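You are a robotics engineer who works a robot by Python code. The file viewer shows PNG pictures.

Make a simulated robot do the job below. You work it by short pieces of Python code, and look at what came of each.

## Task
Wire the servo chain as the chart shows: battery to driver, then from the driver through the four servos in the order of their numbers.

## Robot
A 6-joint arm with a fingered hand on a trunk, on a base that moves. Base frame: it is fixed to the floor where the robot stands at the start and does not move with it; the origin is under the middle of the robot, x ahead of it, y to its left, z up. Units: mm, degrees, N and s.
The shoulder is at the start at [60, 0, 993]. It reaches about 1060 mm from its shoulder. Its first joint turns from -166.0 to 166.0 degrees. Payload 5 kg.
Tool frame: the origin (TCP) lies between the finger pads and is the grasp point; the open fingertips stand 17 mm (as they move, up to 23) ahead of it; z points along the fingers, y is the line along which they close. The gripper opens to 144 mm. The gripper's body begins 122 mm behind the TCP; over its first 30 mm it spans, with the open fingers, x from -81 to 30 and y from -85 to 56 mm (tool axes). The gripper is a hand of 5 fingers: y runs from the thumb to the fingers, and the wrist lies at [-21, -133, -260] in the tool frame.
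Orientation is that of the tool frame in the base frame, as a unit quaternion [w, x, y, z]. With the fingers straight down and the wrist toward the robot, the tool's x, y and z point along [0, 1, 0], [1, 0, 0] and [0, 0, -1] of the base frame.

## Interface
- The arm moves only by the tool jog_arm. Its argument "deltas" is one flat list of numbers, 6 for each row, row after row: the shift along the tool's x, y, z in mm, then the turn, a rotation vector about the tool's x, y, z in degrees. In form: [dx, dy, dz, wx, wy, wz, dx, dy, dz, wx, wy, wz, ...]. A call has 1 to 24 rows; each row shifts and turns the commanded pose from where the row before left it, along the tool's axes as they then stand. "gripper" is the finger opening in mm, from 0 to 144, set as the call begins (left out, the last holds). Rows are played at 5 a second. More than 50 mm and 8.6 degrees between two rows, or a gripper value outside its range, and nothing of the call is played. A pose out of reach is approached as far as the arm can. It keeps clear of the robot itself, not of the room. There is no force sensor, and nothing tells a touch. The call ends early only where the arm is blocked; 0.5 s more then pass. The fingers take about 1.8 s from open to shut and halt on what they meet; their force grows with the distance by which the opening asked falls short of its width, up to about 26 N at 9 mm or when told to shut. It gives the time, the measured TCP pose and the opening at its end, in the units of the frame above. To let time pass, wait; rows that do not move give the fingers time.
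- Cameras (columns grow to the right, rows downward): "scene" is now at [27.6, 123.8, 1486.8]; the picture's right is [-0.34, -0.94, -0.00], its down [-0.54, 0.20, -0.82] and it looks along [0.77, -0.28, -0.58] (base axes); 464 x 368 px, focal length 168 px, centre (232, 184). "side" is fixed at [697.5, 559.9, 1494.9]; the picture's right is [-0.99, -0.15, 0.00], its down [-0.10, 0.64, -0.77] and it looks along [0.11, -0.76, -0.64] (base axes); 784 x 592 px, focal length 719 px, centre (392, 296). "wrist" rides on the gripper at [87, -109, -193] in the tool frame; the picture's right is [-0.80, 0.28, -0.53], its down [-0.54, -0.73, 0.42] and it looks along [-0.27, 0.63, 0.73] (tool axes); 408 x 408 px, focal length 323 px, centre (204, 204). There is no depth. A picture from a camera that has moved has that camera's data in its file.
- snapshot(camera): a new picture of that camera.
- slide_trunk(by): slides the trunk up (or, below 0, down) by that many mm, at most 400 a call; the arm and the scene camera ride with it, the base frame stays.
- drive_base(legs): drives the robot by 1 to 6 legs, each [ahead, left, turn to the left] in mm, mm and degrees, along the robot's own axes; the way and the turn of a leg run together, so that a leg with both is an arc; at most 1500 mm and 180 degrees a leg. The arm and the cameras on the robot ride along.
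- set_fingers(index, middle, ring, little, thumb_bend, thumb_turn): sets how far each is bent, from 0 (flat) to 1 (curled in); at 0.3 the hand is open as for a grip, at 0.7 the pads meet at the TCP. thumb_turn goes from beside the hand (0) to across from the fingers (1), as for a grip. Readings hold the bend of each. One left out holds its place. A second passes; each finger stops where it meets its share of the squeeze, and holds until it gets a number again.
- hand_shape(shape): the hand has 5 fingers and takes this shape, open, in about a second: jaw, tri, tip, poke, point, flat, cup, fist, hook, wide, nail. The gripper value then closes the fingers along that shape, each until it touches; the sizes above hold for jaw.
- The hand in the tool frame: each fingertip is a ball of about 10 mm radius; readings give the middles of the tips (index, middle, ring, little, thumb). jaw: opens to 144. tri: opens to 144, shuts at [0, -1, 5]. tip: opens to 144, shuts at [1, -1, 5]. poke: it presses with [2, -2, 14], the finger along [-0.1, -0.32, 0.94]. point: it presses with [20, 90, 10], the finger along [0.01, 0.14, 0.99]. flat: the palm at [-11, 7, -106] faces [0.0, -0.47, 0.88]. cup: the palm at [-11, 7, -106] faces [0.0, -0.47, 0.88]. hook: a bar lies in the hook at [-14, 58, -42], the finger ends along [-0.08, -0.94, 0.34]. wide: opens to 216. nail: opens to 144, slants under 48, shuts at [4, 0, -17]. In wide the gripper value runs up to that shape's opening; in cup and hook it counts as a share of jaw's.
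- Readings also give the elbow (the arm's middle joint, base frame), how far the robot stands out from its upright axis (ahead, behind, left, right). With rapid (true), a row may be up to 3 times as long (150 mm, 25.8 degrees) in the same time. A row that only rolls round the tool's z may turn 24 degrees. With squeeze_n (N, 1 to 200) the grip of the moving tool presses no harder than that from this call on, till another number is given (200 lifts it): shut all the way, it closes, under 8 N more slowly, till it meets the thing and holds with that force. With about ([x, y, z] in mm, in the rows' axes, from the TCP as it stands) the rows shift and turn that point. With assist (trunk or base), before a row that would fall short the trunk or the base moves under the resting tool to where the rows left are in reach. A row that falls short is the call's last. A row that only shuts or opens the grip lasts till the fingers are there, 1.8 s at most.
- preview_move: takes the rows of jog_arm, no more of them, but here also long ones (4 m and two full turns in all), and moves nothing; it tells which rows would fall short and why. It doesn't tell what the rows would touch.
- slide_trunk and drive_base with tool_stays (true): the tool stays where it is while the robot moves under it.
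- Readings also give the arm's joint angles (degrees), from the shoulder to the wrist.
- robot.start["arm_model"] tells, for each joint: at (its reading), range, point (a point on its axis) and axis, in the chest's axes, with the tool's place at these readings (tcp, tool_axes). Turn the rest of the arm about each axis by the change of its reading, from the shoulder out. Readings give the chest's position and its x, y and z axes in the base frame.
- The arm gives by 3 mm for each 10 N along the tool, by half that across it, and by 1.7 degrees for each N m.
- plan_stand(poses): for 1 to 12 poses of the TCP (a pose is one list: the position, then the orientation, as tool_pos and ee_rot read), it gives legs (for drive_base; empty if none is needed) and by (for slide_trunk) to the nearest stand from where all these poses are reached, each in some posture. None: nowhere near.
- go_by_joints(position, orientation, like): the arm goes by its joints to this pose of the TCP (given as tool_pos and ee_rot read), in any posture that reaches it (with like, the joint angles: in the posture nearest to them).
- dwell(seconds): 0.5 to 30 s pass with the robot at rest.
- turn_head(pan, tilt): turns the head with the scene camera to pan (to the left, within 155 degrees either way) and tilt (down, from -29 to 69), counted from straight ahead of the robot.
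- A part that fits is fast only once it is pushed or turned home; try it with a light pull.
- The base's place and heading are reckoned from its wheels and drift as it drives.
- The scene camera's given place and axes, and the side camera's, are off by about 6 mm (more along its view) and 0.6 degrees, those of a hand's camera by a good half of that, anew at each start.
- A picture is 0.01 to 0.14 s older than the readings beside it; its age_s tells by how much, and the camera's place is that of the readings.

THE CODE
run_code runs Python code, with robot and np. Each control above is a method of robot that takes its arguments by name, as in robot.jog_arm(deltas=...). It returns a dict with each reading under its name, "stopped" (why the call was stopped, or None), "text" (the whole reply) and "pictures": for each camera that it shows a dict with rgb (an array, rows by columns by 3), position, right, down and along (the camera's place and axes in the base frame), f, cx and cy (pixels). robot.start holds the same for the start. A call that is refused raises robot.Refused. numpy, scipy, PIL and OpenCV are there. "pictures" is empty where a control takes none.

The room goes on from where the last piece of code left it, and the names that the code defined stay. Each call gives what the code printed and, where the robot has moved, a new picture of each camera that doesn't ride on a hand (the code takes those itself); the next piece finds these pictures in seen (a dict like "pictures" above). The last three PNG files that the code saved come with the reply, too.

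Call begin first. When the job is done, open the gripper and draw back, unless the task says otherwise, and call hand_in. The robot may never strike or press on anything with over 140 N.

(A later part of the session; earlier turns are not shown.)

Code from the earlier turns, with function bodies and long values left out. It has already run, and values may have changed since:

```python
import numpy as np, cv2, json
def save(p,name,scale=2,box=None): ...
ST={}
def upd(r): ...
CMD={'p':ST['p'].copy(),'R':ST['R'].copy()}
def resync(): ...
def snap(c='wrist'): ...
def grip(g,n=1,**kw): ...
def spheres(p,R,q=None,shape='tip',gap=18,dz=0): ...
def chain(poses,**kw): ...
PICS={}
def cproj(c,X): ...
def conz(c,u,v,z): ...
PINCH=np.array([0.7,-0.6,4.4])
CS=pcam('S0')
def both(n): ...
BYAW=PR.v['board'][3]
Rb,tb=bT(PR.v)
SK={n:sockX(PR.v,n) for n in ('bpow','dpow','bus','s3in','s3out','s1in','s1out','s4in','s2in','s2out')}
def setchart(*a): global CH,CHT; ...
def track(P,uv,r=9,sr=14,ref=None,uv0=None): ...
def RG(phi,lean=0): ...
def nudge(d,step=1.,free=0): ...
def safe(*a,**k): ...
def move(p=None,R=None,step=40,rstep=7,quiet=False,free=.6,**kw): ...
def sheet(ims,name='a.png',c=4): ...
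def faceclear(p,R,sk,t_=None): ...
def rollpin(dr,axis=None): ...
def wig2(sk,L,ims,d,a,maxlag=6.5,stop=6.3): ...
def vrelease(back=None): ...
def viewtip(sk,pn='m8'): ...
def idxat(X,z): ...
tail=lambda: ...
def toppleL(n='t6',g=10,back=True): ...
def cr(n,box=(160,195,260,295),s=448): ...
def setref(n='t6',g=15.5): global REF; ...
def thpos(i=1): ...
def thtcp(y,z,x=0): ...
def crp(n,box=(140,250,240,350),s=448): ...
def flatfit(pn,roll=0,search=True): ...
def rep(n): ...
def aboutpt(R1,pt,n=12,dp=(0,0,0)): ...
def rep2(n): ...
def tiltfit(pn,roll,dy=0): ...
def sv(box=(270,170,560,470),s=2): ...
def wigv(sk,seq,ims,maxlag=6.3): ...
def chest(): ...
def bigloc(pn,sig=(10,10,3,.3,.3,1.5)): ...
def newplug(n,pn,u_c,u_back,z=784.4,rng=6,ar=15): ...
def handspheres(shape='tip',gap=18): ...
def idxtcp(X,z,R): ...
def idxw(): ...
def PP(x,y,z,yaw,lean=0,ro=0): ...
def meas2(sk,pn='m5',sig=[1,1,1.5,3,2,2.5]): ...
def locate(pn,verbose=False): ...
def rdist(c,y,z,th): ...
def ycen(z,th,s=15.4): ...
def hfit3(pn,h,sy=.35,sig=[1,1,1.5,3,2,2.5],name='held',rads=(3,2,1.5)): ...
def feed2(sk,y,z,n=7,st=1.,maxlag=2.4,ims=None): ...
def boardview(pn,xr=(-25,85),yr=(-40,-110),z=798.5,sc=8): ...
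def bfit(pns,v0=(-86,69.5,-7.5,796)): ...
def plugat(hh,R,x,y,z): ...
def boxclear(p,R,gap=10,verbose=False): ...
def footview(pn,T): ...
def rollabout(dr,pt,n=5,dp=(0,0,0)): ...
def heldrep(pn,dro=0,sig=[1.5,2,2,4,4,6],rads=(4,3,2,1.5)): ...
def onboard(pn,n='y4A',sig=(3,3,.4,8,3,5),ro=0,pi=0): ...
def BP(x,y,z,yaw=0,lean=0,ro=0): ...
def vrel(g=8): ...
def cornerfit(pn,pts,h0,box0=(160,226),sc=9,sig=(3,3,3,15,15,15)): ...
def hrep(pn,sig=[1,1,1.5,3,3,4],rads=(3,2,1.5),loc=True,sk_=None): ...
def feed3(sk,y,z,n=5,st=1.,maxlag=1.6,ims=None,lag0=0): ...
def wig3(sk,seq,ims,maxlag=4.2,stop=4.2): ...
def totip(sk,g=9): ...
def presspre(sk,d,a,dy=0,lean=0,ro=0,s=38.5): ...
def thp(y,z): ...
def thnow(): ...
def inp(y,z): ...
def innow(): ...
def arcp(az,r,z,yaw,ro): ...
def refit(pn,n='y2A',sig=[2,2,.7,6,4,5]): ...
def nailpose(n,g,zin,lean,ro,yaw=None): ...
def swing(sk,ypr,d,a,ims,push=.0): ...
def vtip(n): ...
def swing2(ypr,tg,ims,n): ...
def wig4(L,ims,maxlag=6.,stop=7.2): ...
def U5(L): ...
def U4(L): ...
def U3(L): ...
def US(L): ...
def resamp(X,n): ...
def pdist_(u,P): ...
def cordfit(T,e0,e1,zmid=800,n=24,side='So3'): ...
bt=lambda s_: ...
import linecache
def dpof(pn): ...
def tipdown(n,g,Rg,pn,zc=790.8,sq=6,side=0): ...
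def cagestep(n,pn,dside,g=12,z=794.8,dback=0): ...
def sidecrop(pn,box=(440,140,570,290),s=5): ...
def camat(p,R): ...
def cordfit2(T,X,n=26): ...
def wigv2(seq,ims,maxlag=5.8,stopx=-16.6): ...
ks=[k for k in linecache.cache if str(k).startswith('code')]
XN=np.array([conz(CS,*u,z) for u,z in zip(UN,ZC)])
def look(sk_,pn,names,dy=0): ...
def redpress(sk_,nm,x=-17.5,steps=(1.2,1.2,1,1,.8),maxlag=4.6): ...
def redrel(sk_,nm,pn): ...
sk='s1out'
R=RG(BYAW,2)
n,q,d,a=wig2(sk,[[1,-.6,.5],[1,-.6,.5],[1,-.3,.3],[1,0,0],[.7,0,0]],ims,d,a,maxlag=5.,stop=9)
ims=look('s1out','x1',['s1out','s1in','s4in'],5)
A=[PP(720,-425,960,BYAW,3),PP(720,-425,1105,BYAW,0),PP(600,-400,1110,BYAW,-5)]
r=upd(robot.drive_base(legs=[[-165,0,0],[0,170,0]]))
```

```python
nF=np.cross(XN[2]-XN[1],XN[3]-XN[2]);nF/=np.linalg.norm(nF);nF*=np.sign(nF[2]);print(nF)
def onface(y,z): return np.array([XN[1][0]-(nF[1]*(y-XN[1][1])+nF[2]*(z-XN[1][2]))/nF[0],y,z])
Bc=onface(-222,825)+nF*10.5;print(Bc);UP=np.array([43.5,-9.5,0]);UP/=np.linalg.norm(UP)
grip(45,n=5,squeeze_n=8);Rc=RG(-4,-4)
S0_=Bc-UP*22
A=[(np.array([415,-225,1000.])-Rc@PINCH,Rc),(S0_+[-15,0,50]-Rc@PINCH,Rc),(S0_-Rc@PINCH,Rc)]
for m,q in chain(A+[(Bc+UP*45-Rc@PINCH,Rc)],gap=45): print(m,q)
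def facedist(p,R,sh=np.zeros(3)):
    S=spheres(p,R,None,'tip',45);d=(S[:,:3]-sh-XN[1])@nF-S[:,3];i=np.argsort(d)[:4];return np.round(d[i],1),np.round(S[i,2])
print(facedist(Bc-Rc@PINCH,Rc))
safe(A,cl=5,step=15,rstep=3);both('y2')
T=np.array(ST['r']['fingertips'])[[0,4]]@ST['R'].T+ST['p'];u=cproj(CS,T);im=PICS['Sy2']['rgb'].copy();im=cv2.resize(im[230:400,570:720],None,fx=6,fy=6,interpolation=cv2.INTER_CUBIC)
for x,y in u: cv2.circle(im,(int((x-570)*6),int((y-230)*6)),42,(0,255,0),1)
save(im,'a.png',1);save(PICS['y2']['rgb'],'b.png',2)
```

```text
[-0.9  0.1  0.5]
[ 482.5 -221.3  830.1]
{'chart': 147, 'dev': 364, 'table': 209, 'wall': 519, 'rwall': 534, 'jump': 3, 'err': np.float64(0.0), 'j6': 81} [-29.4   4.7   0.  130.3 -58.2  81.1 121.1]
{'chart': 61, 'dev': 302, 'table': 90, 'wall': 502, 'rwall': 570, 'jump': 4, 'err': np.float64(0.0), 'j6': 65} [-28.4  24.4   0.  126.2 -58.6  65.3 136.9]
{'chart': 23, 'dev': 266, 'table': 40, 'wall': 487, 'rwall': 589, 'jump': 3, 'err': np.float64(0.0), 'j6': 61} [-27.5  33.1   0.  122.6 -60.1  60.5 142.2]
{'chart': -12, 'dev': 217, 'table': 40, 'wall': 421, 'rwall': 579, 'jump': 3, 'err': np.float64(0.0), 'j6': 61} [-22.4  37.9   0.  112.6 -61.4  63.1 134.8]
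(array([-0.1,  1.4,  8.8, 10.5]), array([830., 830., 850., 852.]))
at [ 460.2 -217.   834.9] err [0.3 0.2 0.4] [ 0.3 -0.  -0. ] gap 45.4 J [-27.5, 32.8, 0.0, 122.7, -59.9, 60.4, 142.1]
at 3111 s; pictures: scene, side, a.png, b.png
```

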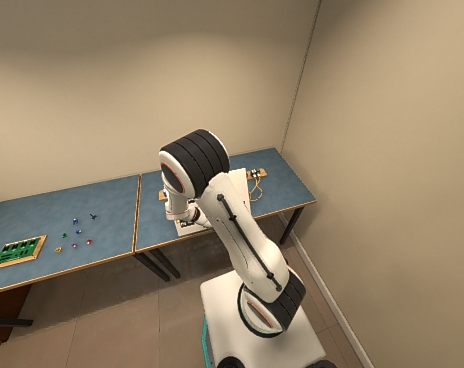

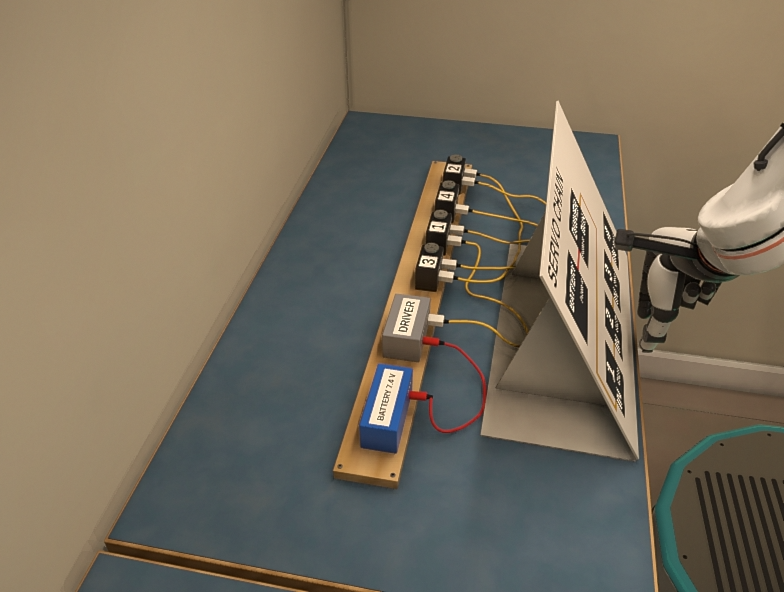

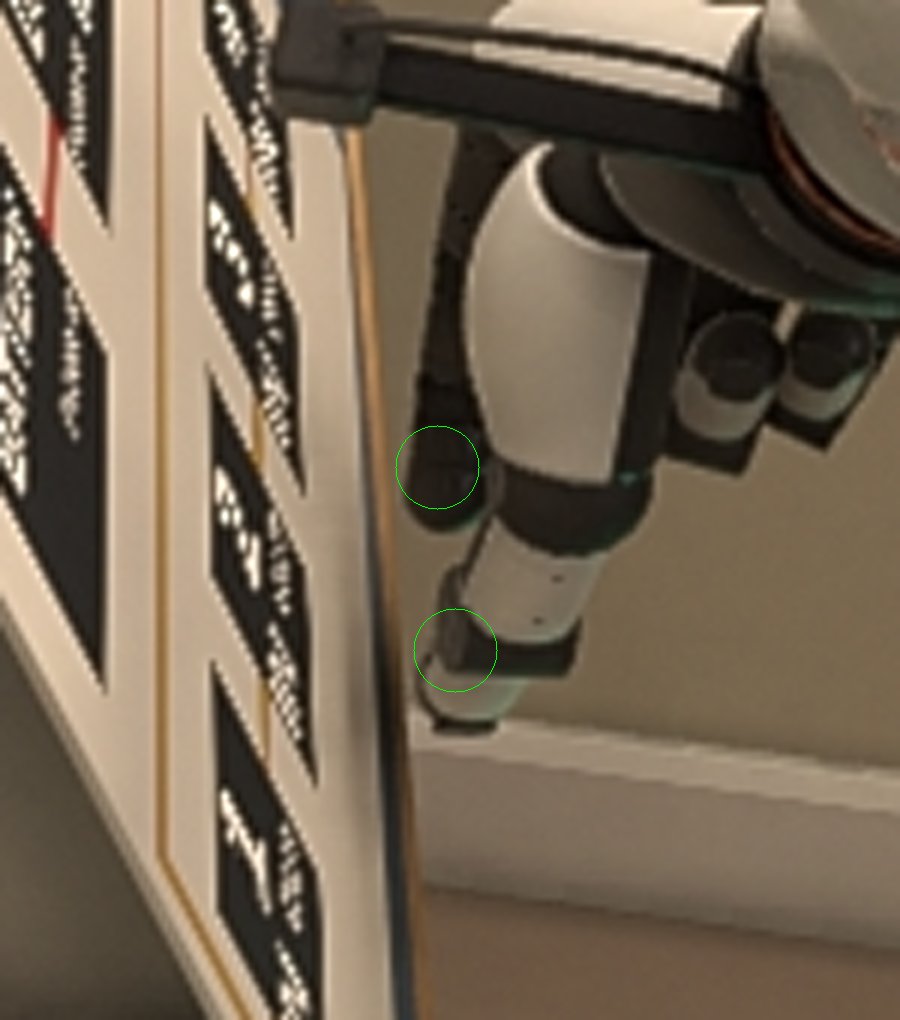

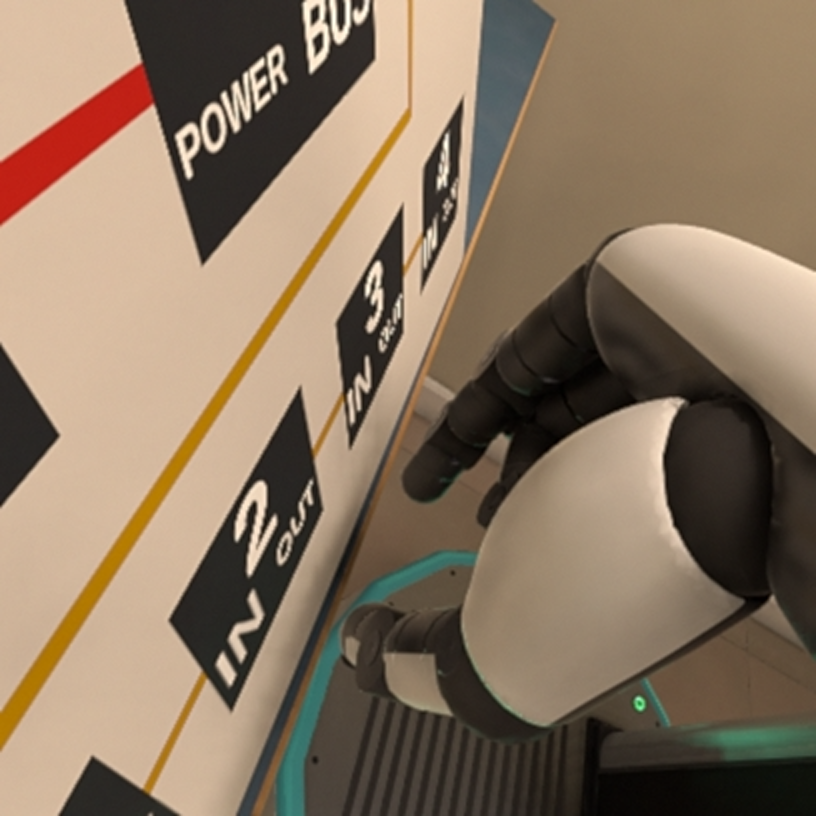

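```python
REF=PICS['Sy2'];FE=[((541,276),1044),((558,102),1044),((586,338),905),((607,386),860)]
def xon(u):
    c=CS;a=conz(c,*u,800);b=conz(c,*u,1000);t=((XN[1]-a)@nF)/((b-a)@nF);return a+t*(b-a)
FE=[(u,xon((u[0]+.5,u[1]+.5))[2] if i>1 else z) for i,(u,z) in enumerate(FE)];LU=[f[0] for f in FE]
def chshift(P):
    out=[]
    for i,(u,z) in enumerate(FE):
        w,s=track(P,u,r=7,sr=9,ref=REF,uv0=LU[i]);LU[i]=w;out.append(np.r_[(conz(CS,w[0]+.5,w[1]+.5,z)-conz(CS,u[0]+.5,u[1]+.5,z))[:2],s])
    return np.round(out,1).tolist()
tot=0
for st in (16,5,4,4,5,5):
    move(CMD['p']+UP*st,step=2,quiet=True,free=0);tot+=st;P=snap('side');lag=ST['p']-CMD['p'];print(tot,'lag',np.round(lag,1),chshift(P))
    if np.linalg.norm(lag)>4: break
save(P['rgb'],'a.png',4,(350,130,680,470))
```

```text
16 lag [ 0.1 -0.4  0.3] [[0.0, 0.0, 1.0], [0.0, 0.0, 1.0], [0.0, 0.0, 1.0], [0.0, 0.0, 1.0]]
21 lag [0.7 1.  0.1] [[0.0, 0.0, 1.0], [0.0, 0.0, 1.0], [0.0, 0.0, 1.0], [0.0, 0.0, 1.0]]
25 lag [-0.5 -0.6  0.5] [[2.0, -1.4, 1.0], [1.4, 0.2, 1.0], [2.1, -1.4, 1.0], [2.2, -1.3, 1.0]]
29 lag [0.2 0.4 1.1] [[6.0, -0.9, 1.0], [5.6, -2.7, 1.0], [6.6, -2.5, 1.0], [5.7, -0.9, 1.0]]
34 lag [-0.4  0.8  1.7] [[11.0, -1.9, 1.0], [9.9, -2.3, 1.0], [11.2, -0.2, 1.0], [11.3, -1.7, 1.0]]
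39 lag [0.1 0.7 0.4] [[15.0, -1.4, 1.0], [14.2, -1.8, 1.0], [15.6, -1.4, 1.0], [15.8, -2.8, 1.0]]
at 3118 s; pictures: scene, side, a.png
```

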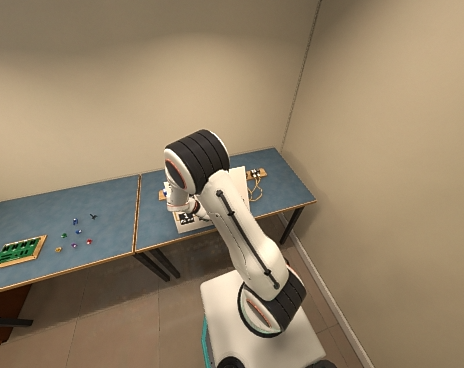

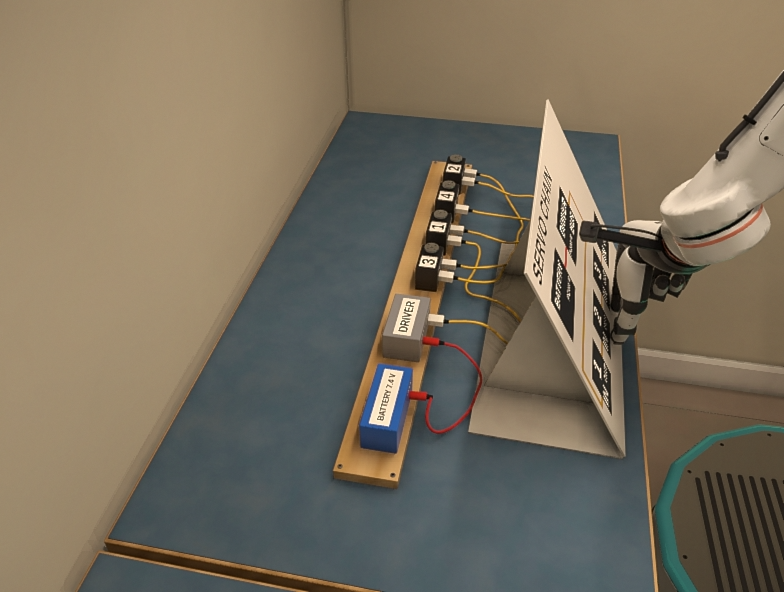

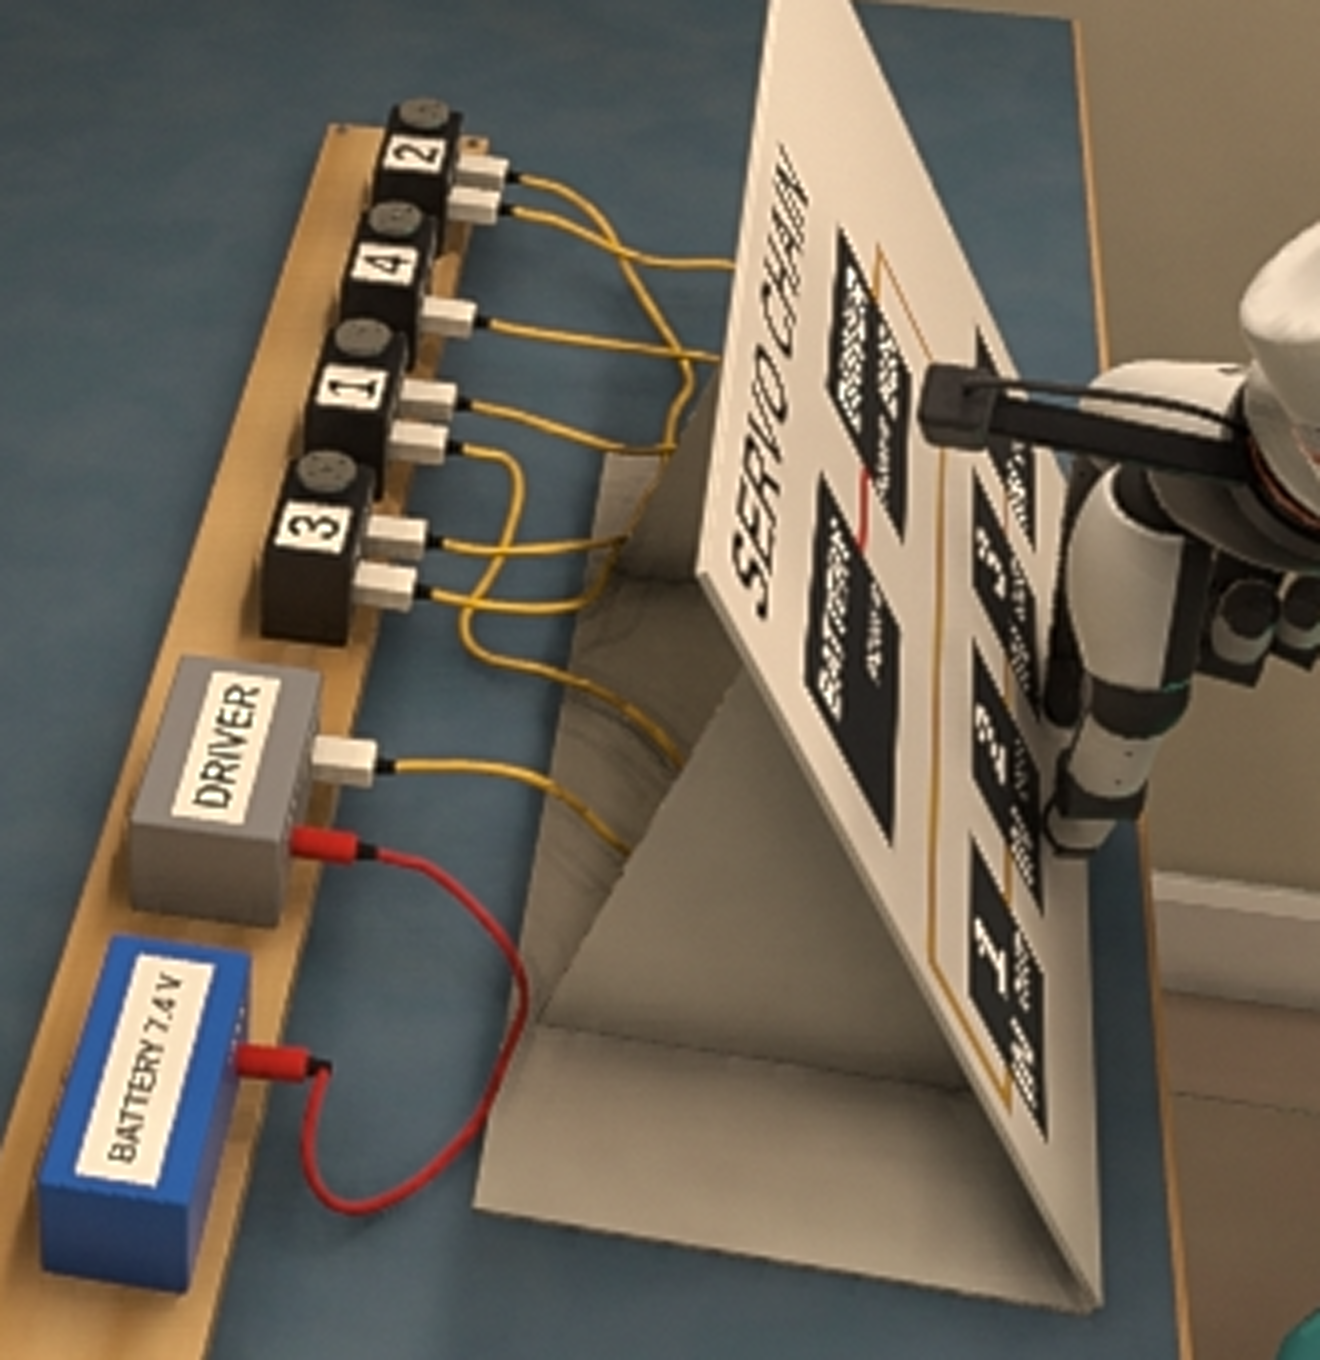

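```python
UP2=np.array([.95,-.31,0])
for st in (5,5,5):
    move(CMD['p']+UP2*st,step=2,quiet=True,free=0);P=snap('side');lag=ST['p']-CMD['p'];print('lag',np.round(lag,1),chshift(P))
    if np.linalg.norm(lag)>3.5: break
save(P['rgb'],'a.png',4,(350,130,680,470))
```

```text
lag [-0.7  0.2  0.8] [[20.1, -2.5, 1.0], [18.4, -4.7, 1.0], [21.2, -2.3, 1.0], [21.5, -3.6, 1.0]]
lag [-0.6 -0.   2.3] [[26.2, -3.4, 1.0], [24.2, -4.0, 1.0], [26.7, -3.3, 1.0], [26.2, -3.0, 1.0]]
lag [-0.6  0.9  1. ] [[28.2, -4.8, 1.0], [28.5, -7.0, 1.0], [29.0, -3.0, 1.0], [28.4, -4.4, 1.0]]
at 3121 s; pictures: scene, side, a.png
```

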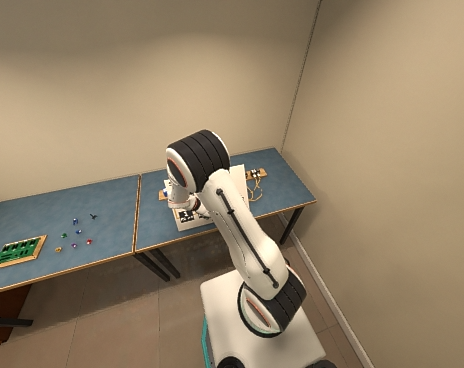

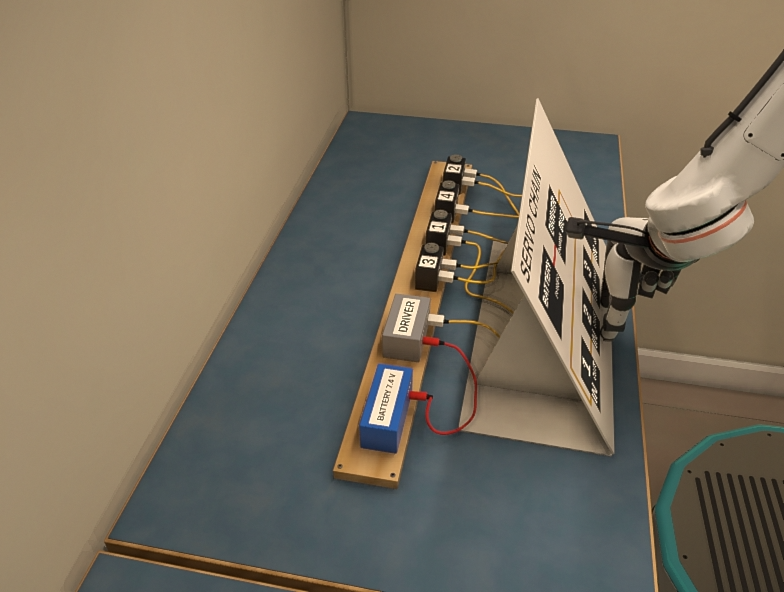

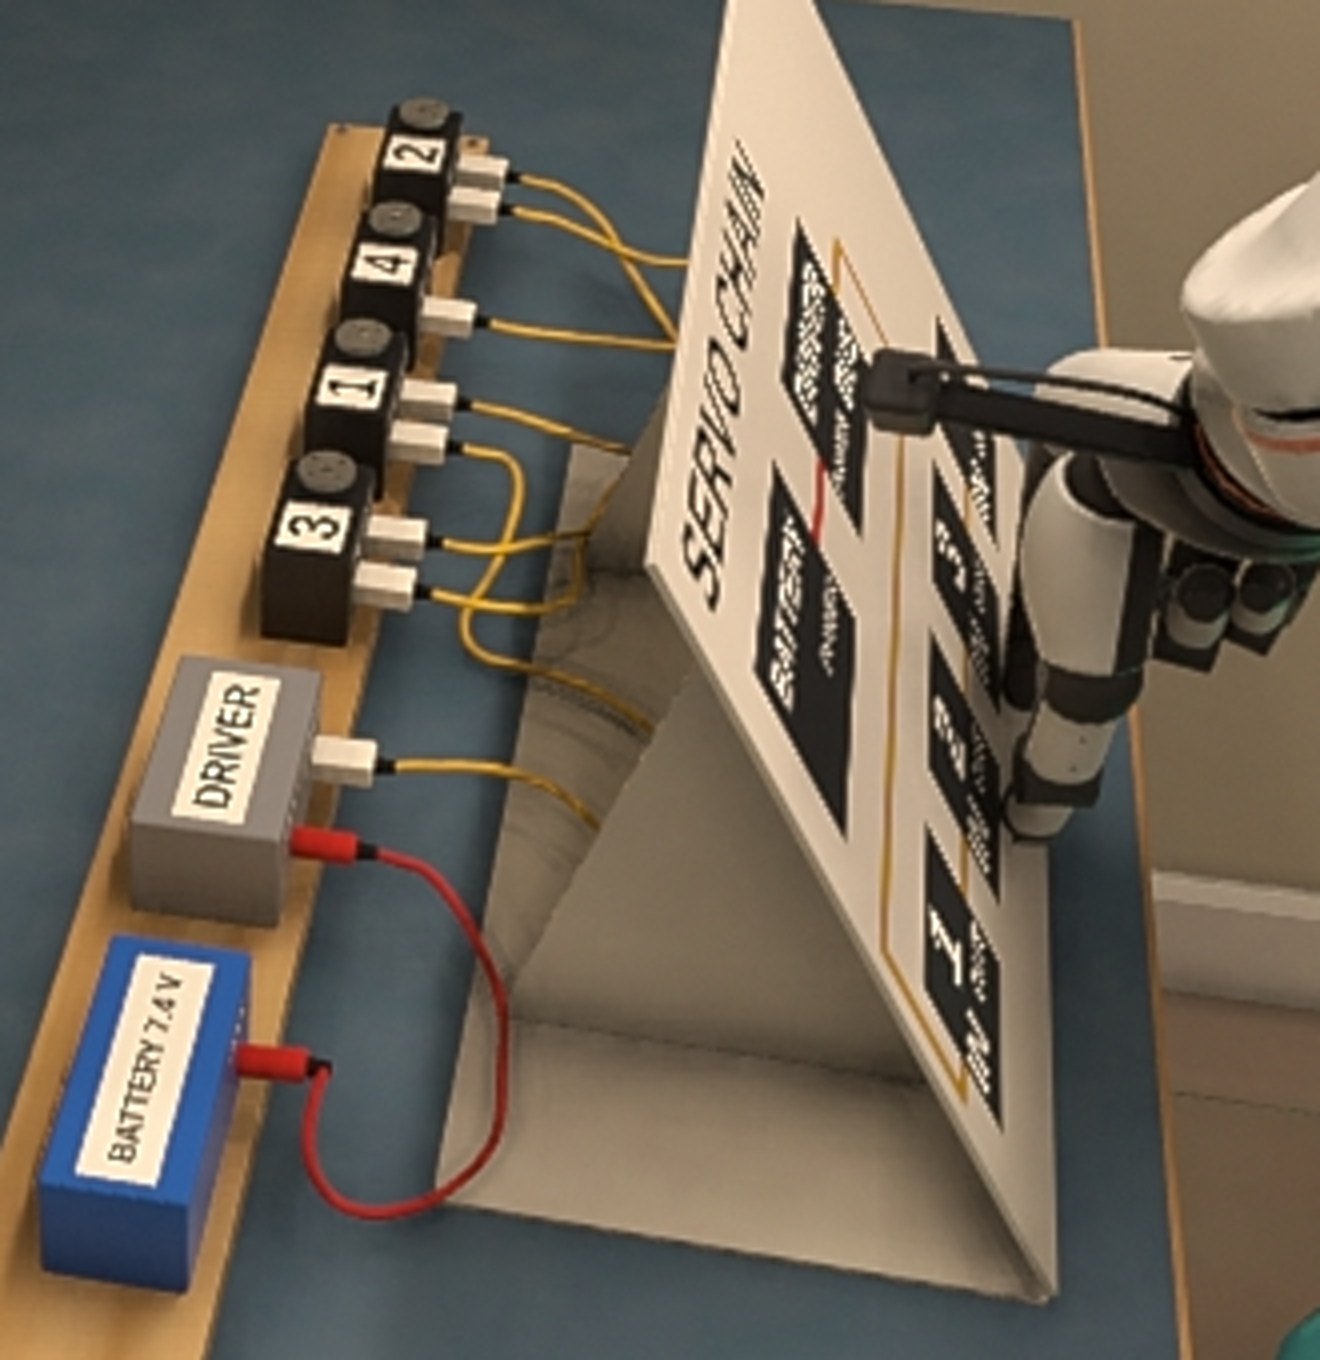

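```python
move(CMD['p']-UP*30+[0,0,10],step=6,quiet=True);move(CMD['p']+[-35,0,120],step=20,quiet=True)
upd(robot.dwell(seconds=10));resync();both('z0');print(chshift(PICS['Sz0']))
box=(385,160,505,410);a=PICS['Sy1']['rgb'][box[1]:box[3],box[0]:box[2]];b=PICS['Sz0']['rgb'][box[1]:box[3],box[0]:box[2]]
df=np.clip(np.abs(a.astype(int)-b.astype(int))*3,0,255).astype(np.uint8)
sheet([cv2.resize(x,None,fx=5,fy=5,interpolation=cv2.INTER_CUBIC) for x in (a,b,df)],'a.png',3)
setchart(-15,5,-.4)
```

```text
[[28.2, -4.8, 1.0], [28.5, -7.0, 1.0], [29.0, -3.0, 1.0], [28.4, -4.4, 1.0]]
at 3134 s; pictures: scene, side, a.png
```

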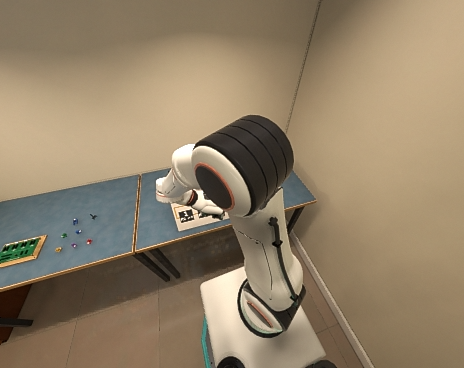

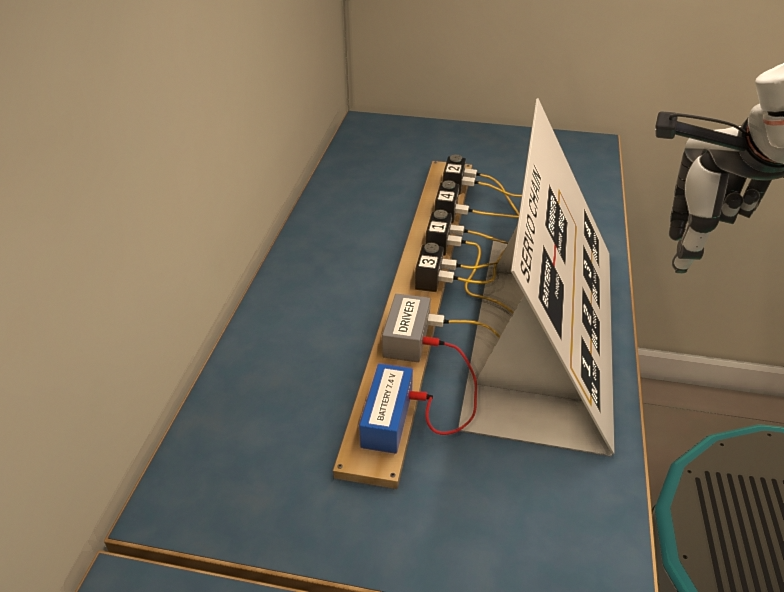

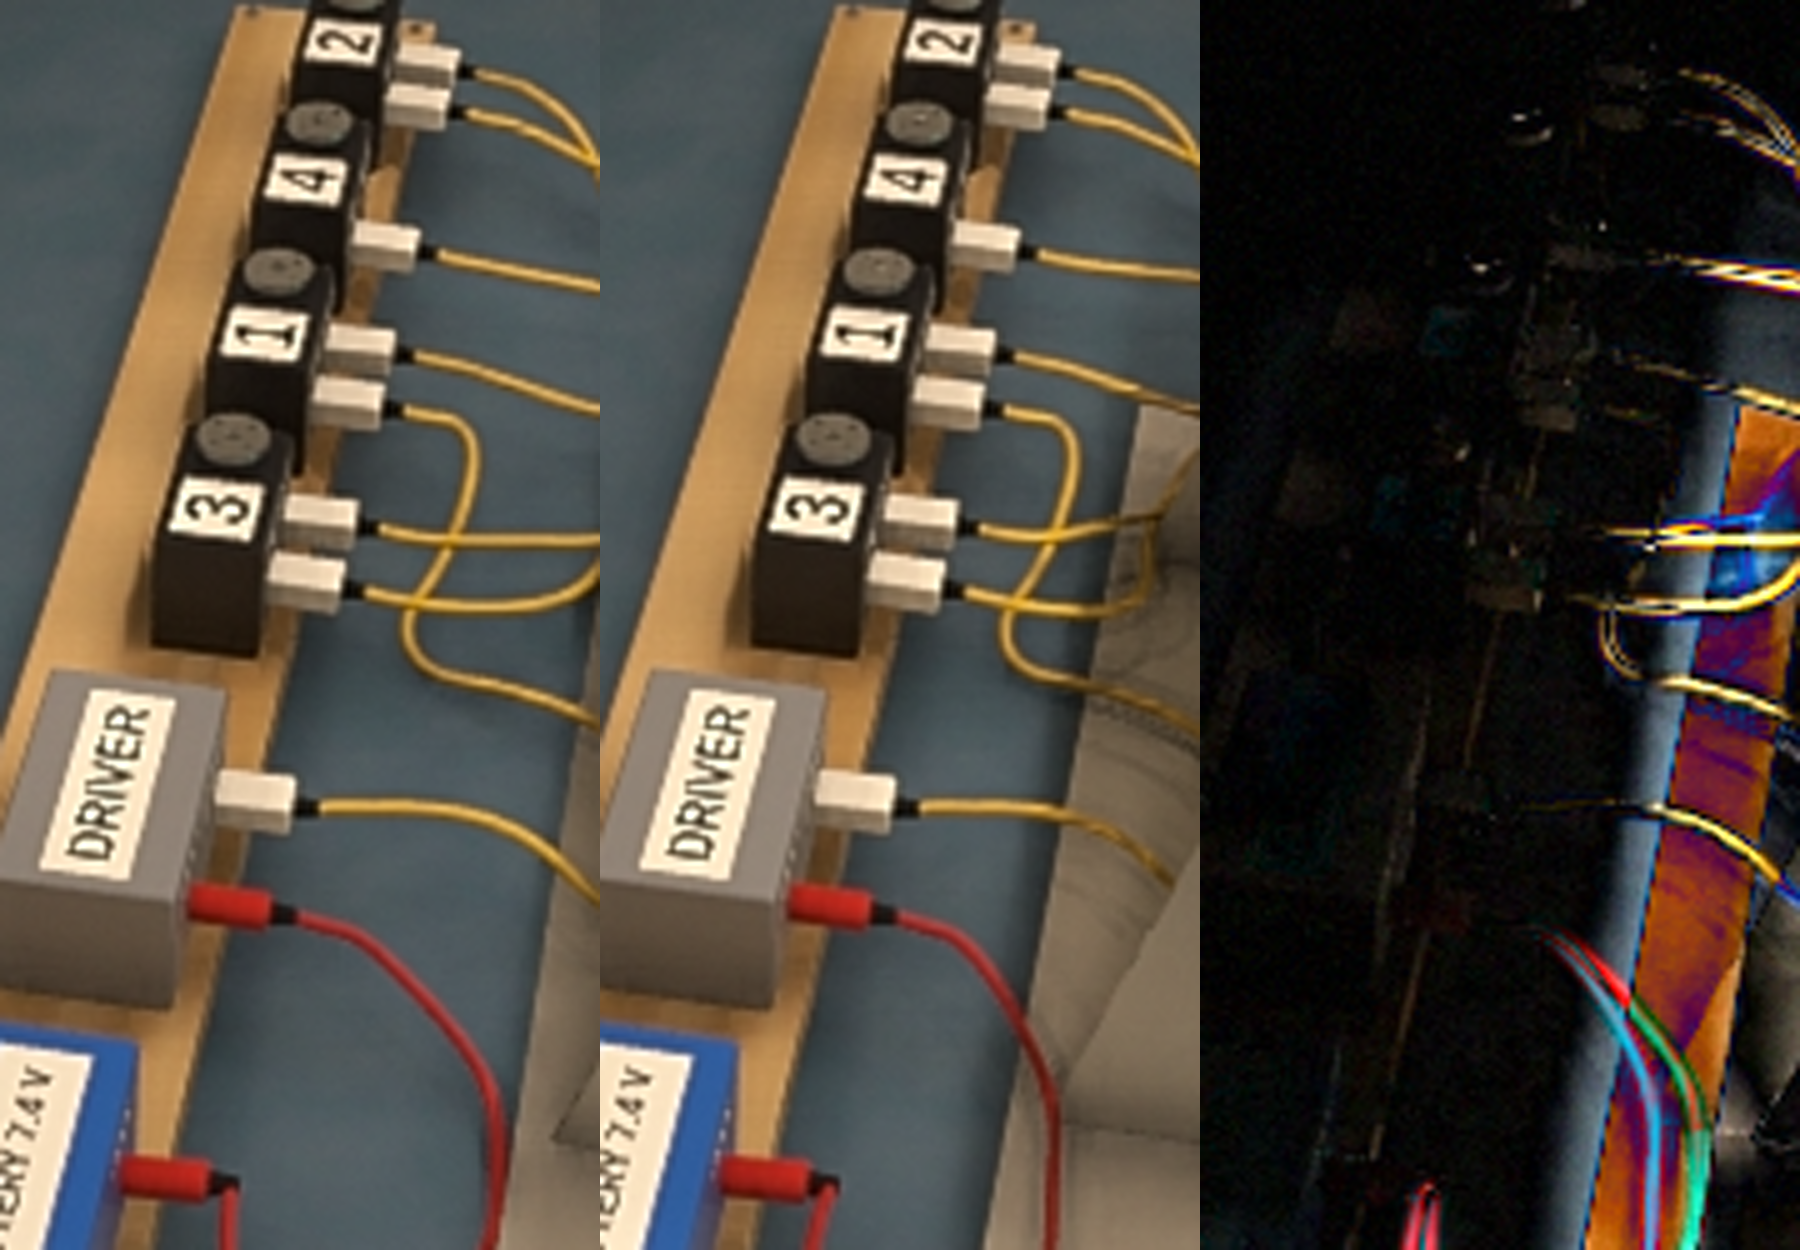

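```python
grip(120,n=8,squeeze_n=200)
r=upd(robot.drive_base(legs=[[-100,0,0]]));resync();print(r['robot x, y, heading'],r['stopped'],ST['p'],r['finger_gap'])
upd(robot.dwell(seconds=5));P=snap('side');print(chshift(P))
b2=P['rgb'][box[1]:box[3],box[0]:box[2]];df=np.clip(np.abs(b.astype(int)-b2.astype(int))*3,0,255).astype(np.uint8)
sheet([cv2.resize(x,None,fx=5,fy=5,interpolation=cv2.INTER_CUBIC) for x in (b2,df)],'a.png',2)
```

```text
[-116.4, -275.8, -0.7] None [ 351.4 -220.7  967.3] 120.3
[[28.2, -4.8, 1.0], [28.5, -7.0, 1.0], [29.0, -3.0, 1.0], [28.4, -4.4, 1.0]]
at 3143 s; pictures: scene, side, a.png
```

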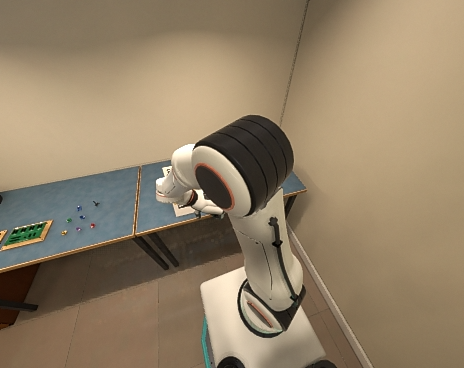

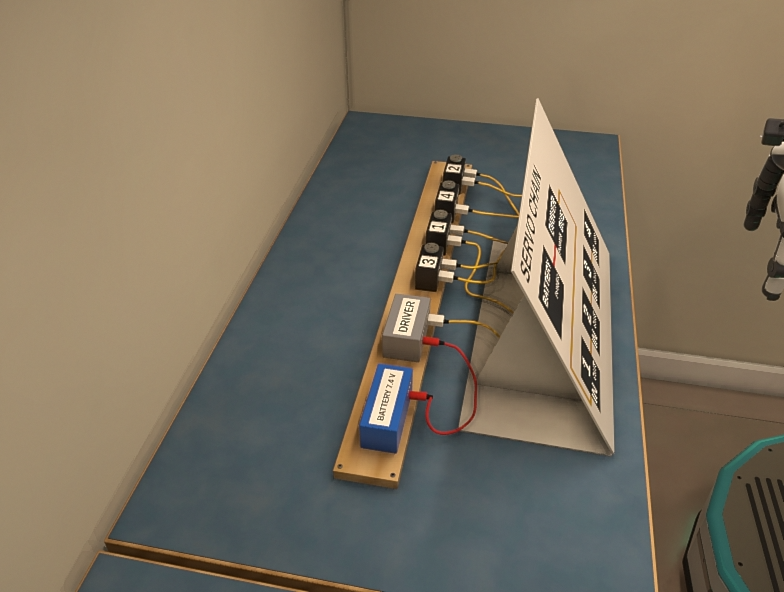

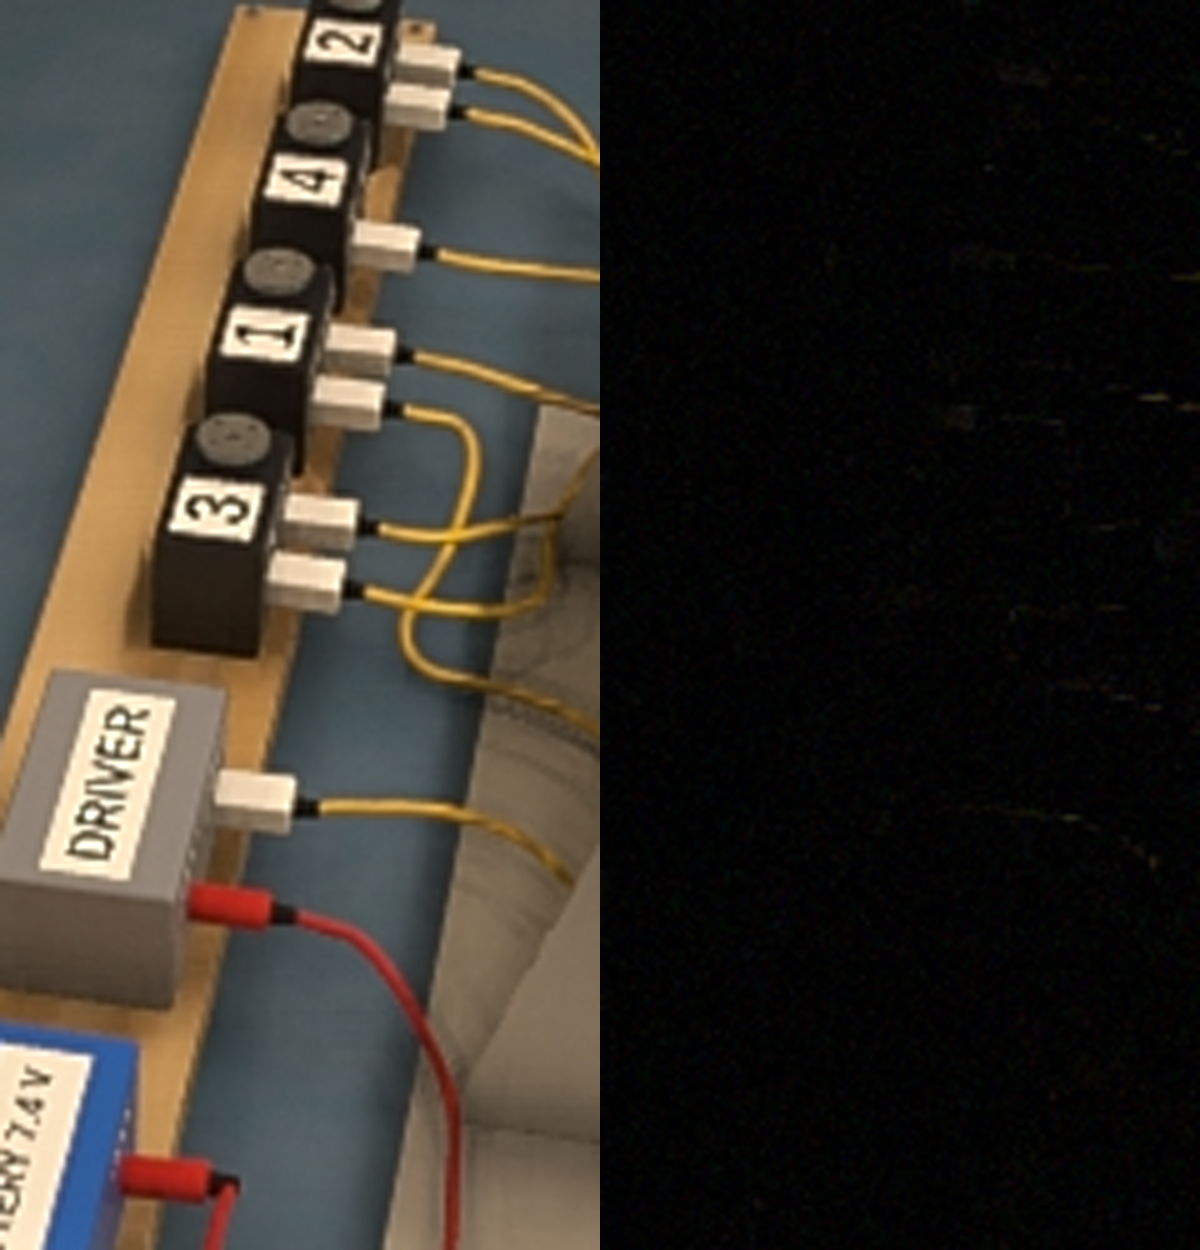

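Request:
hand_in()

```text
Handed in.
```

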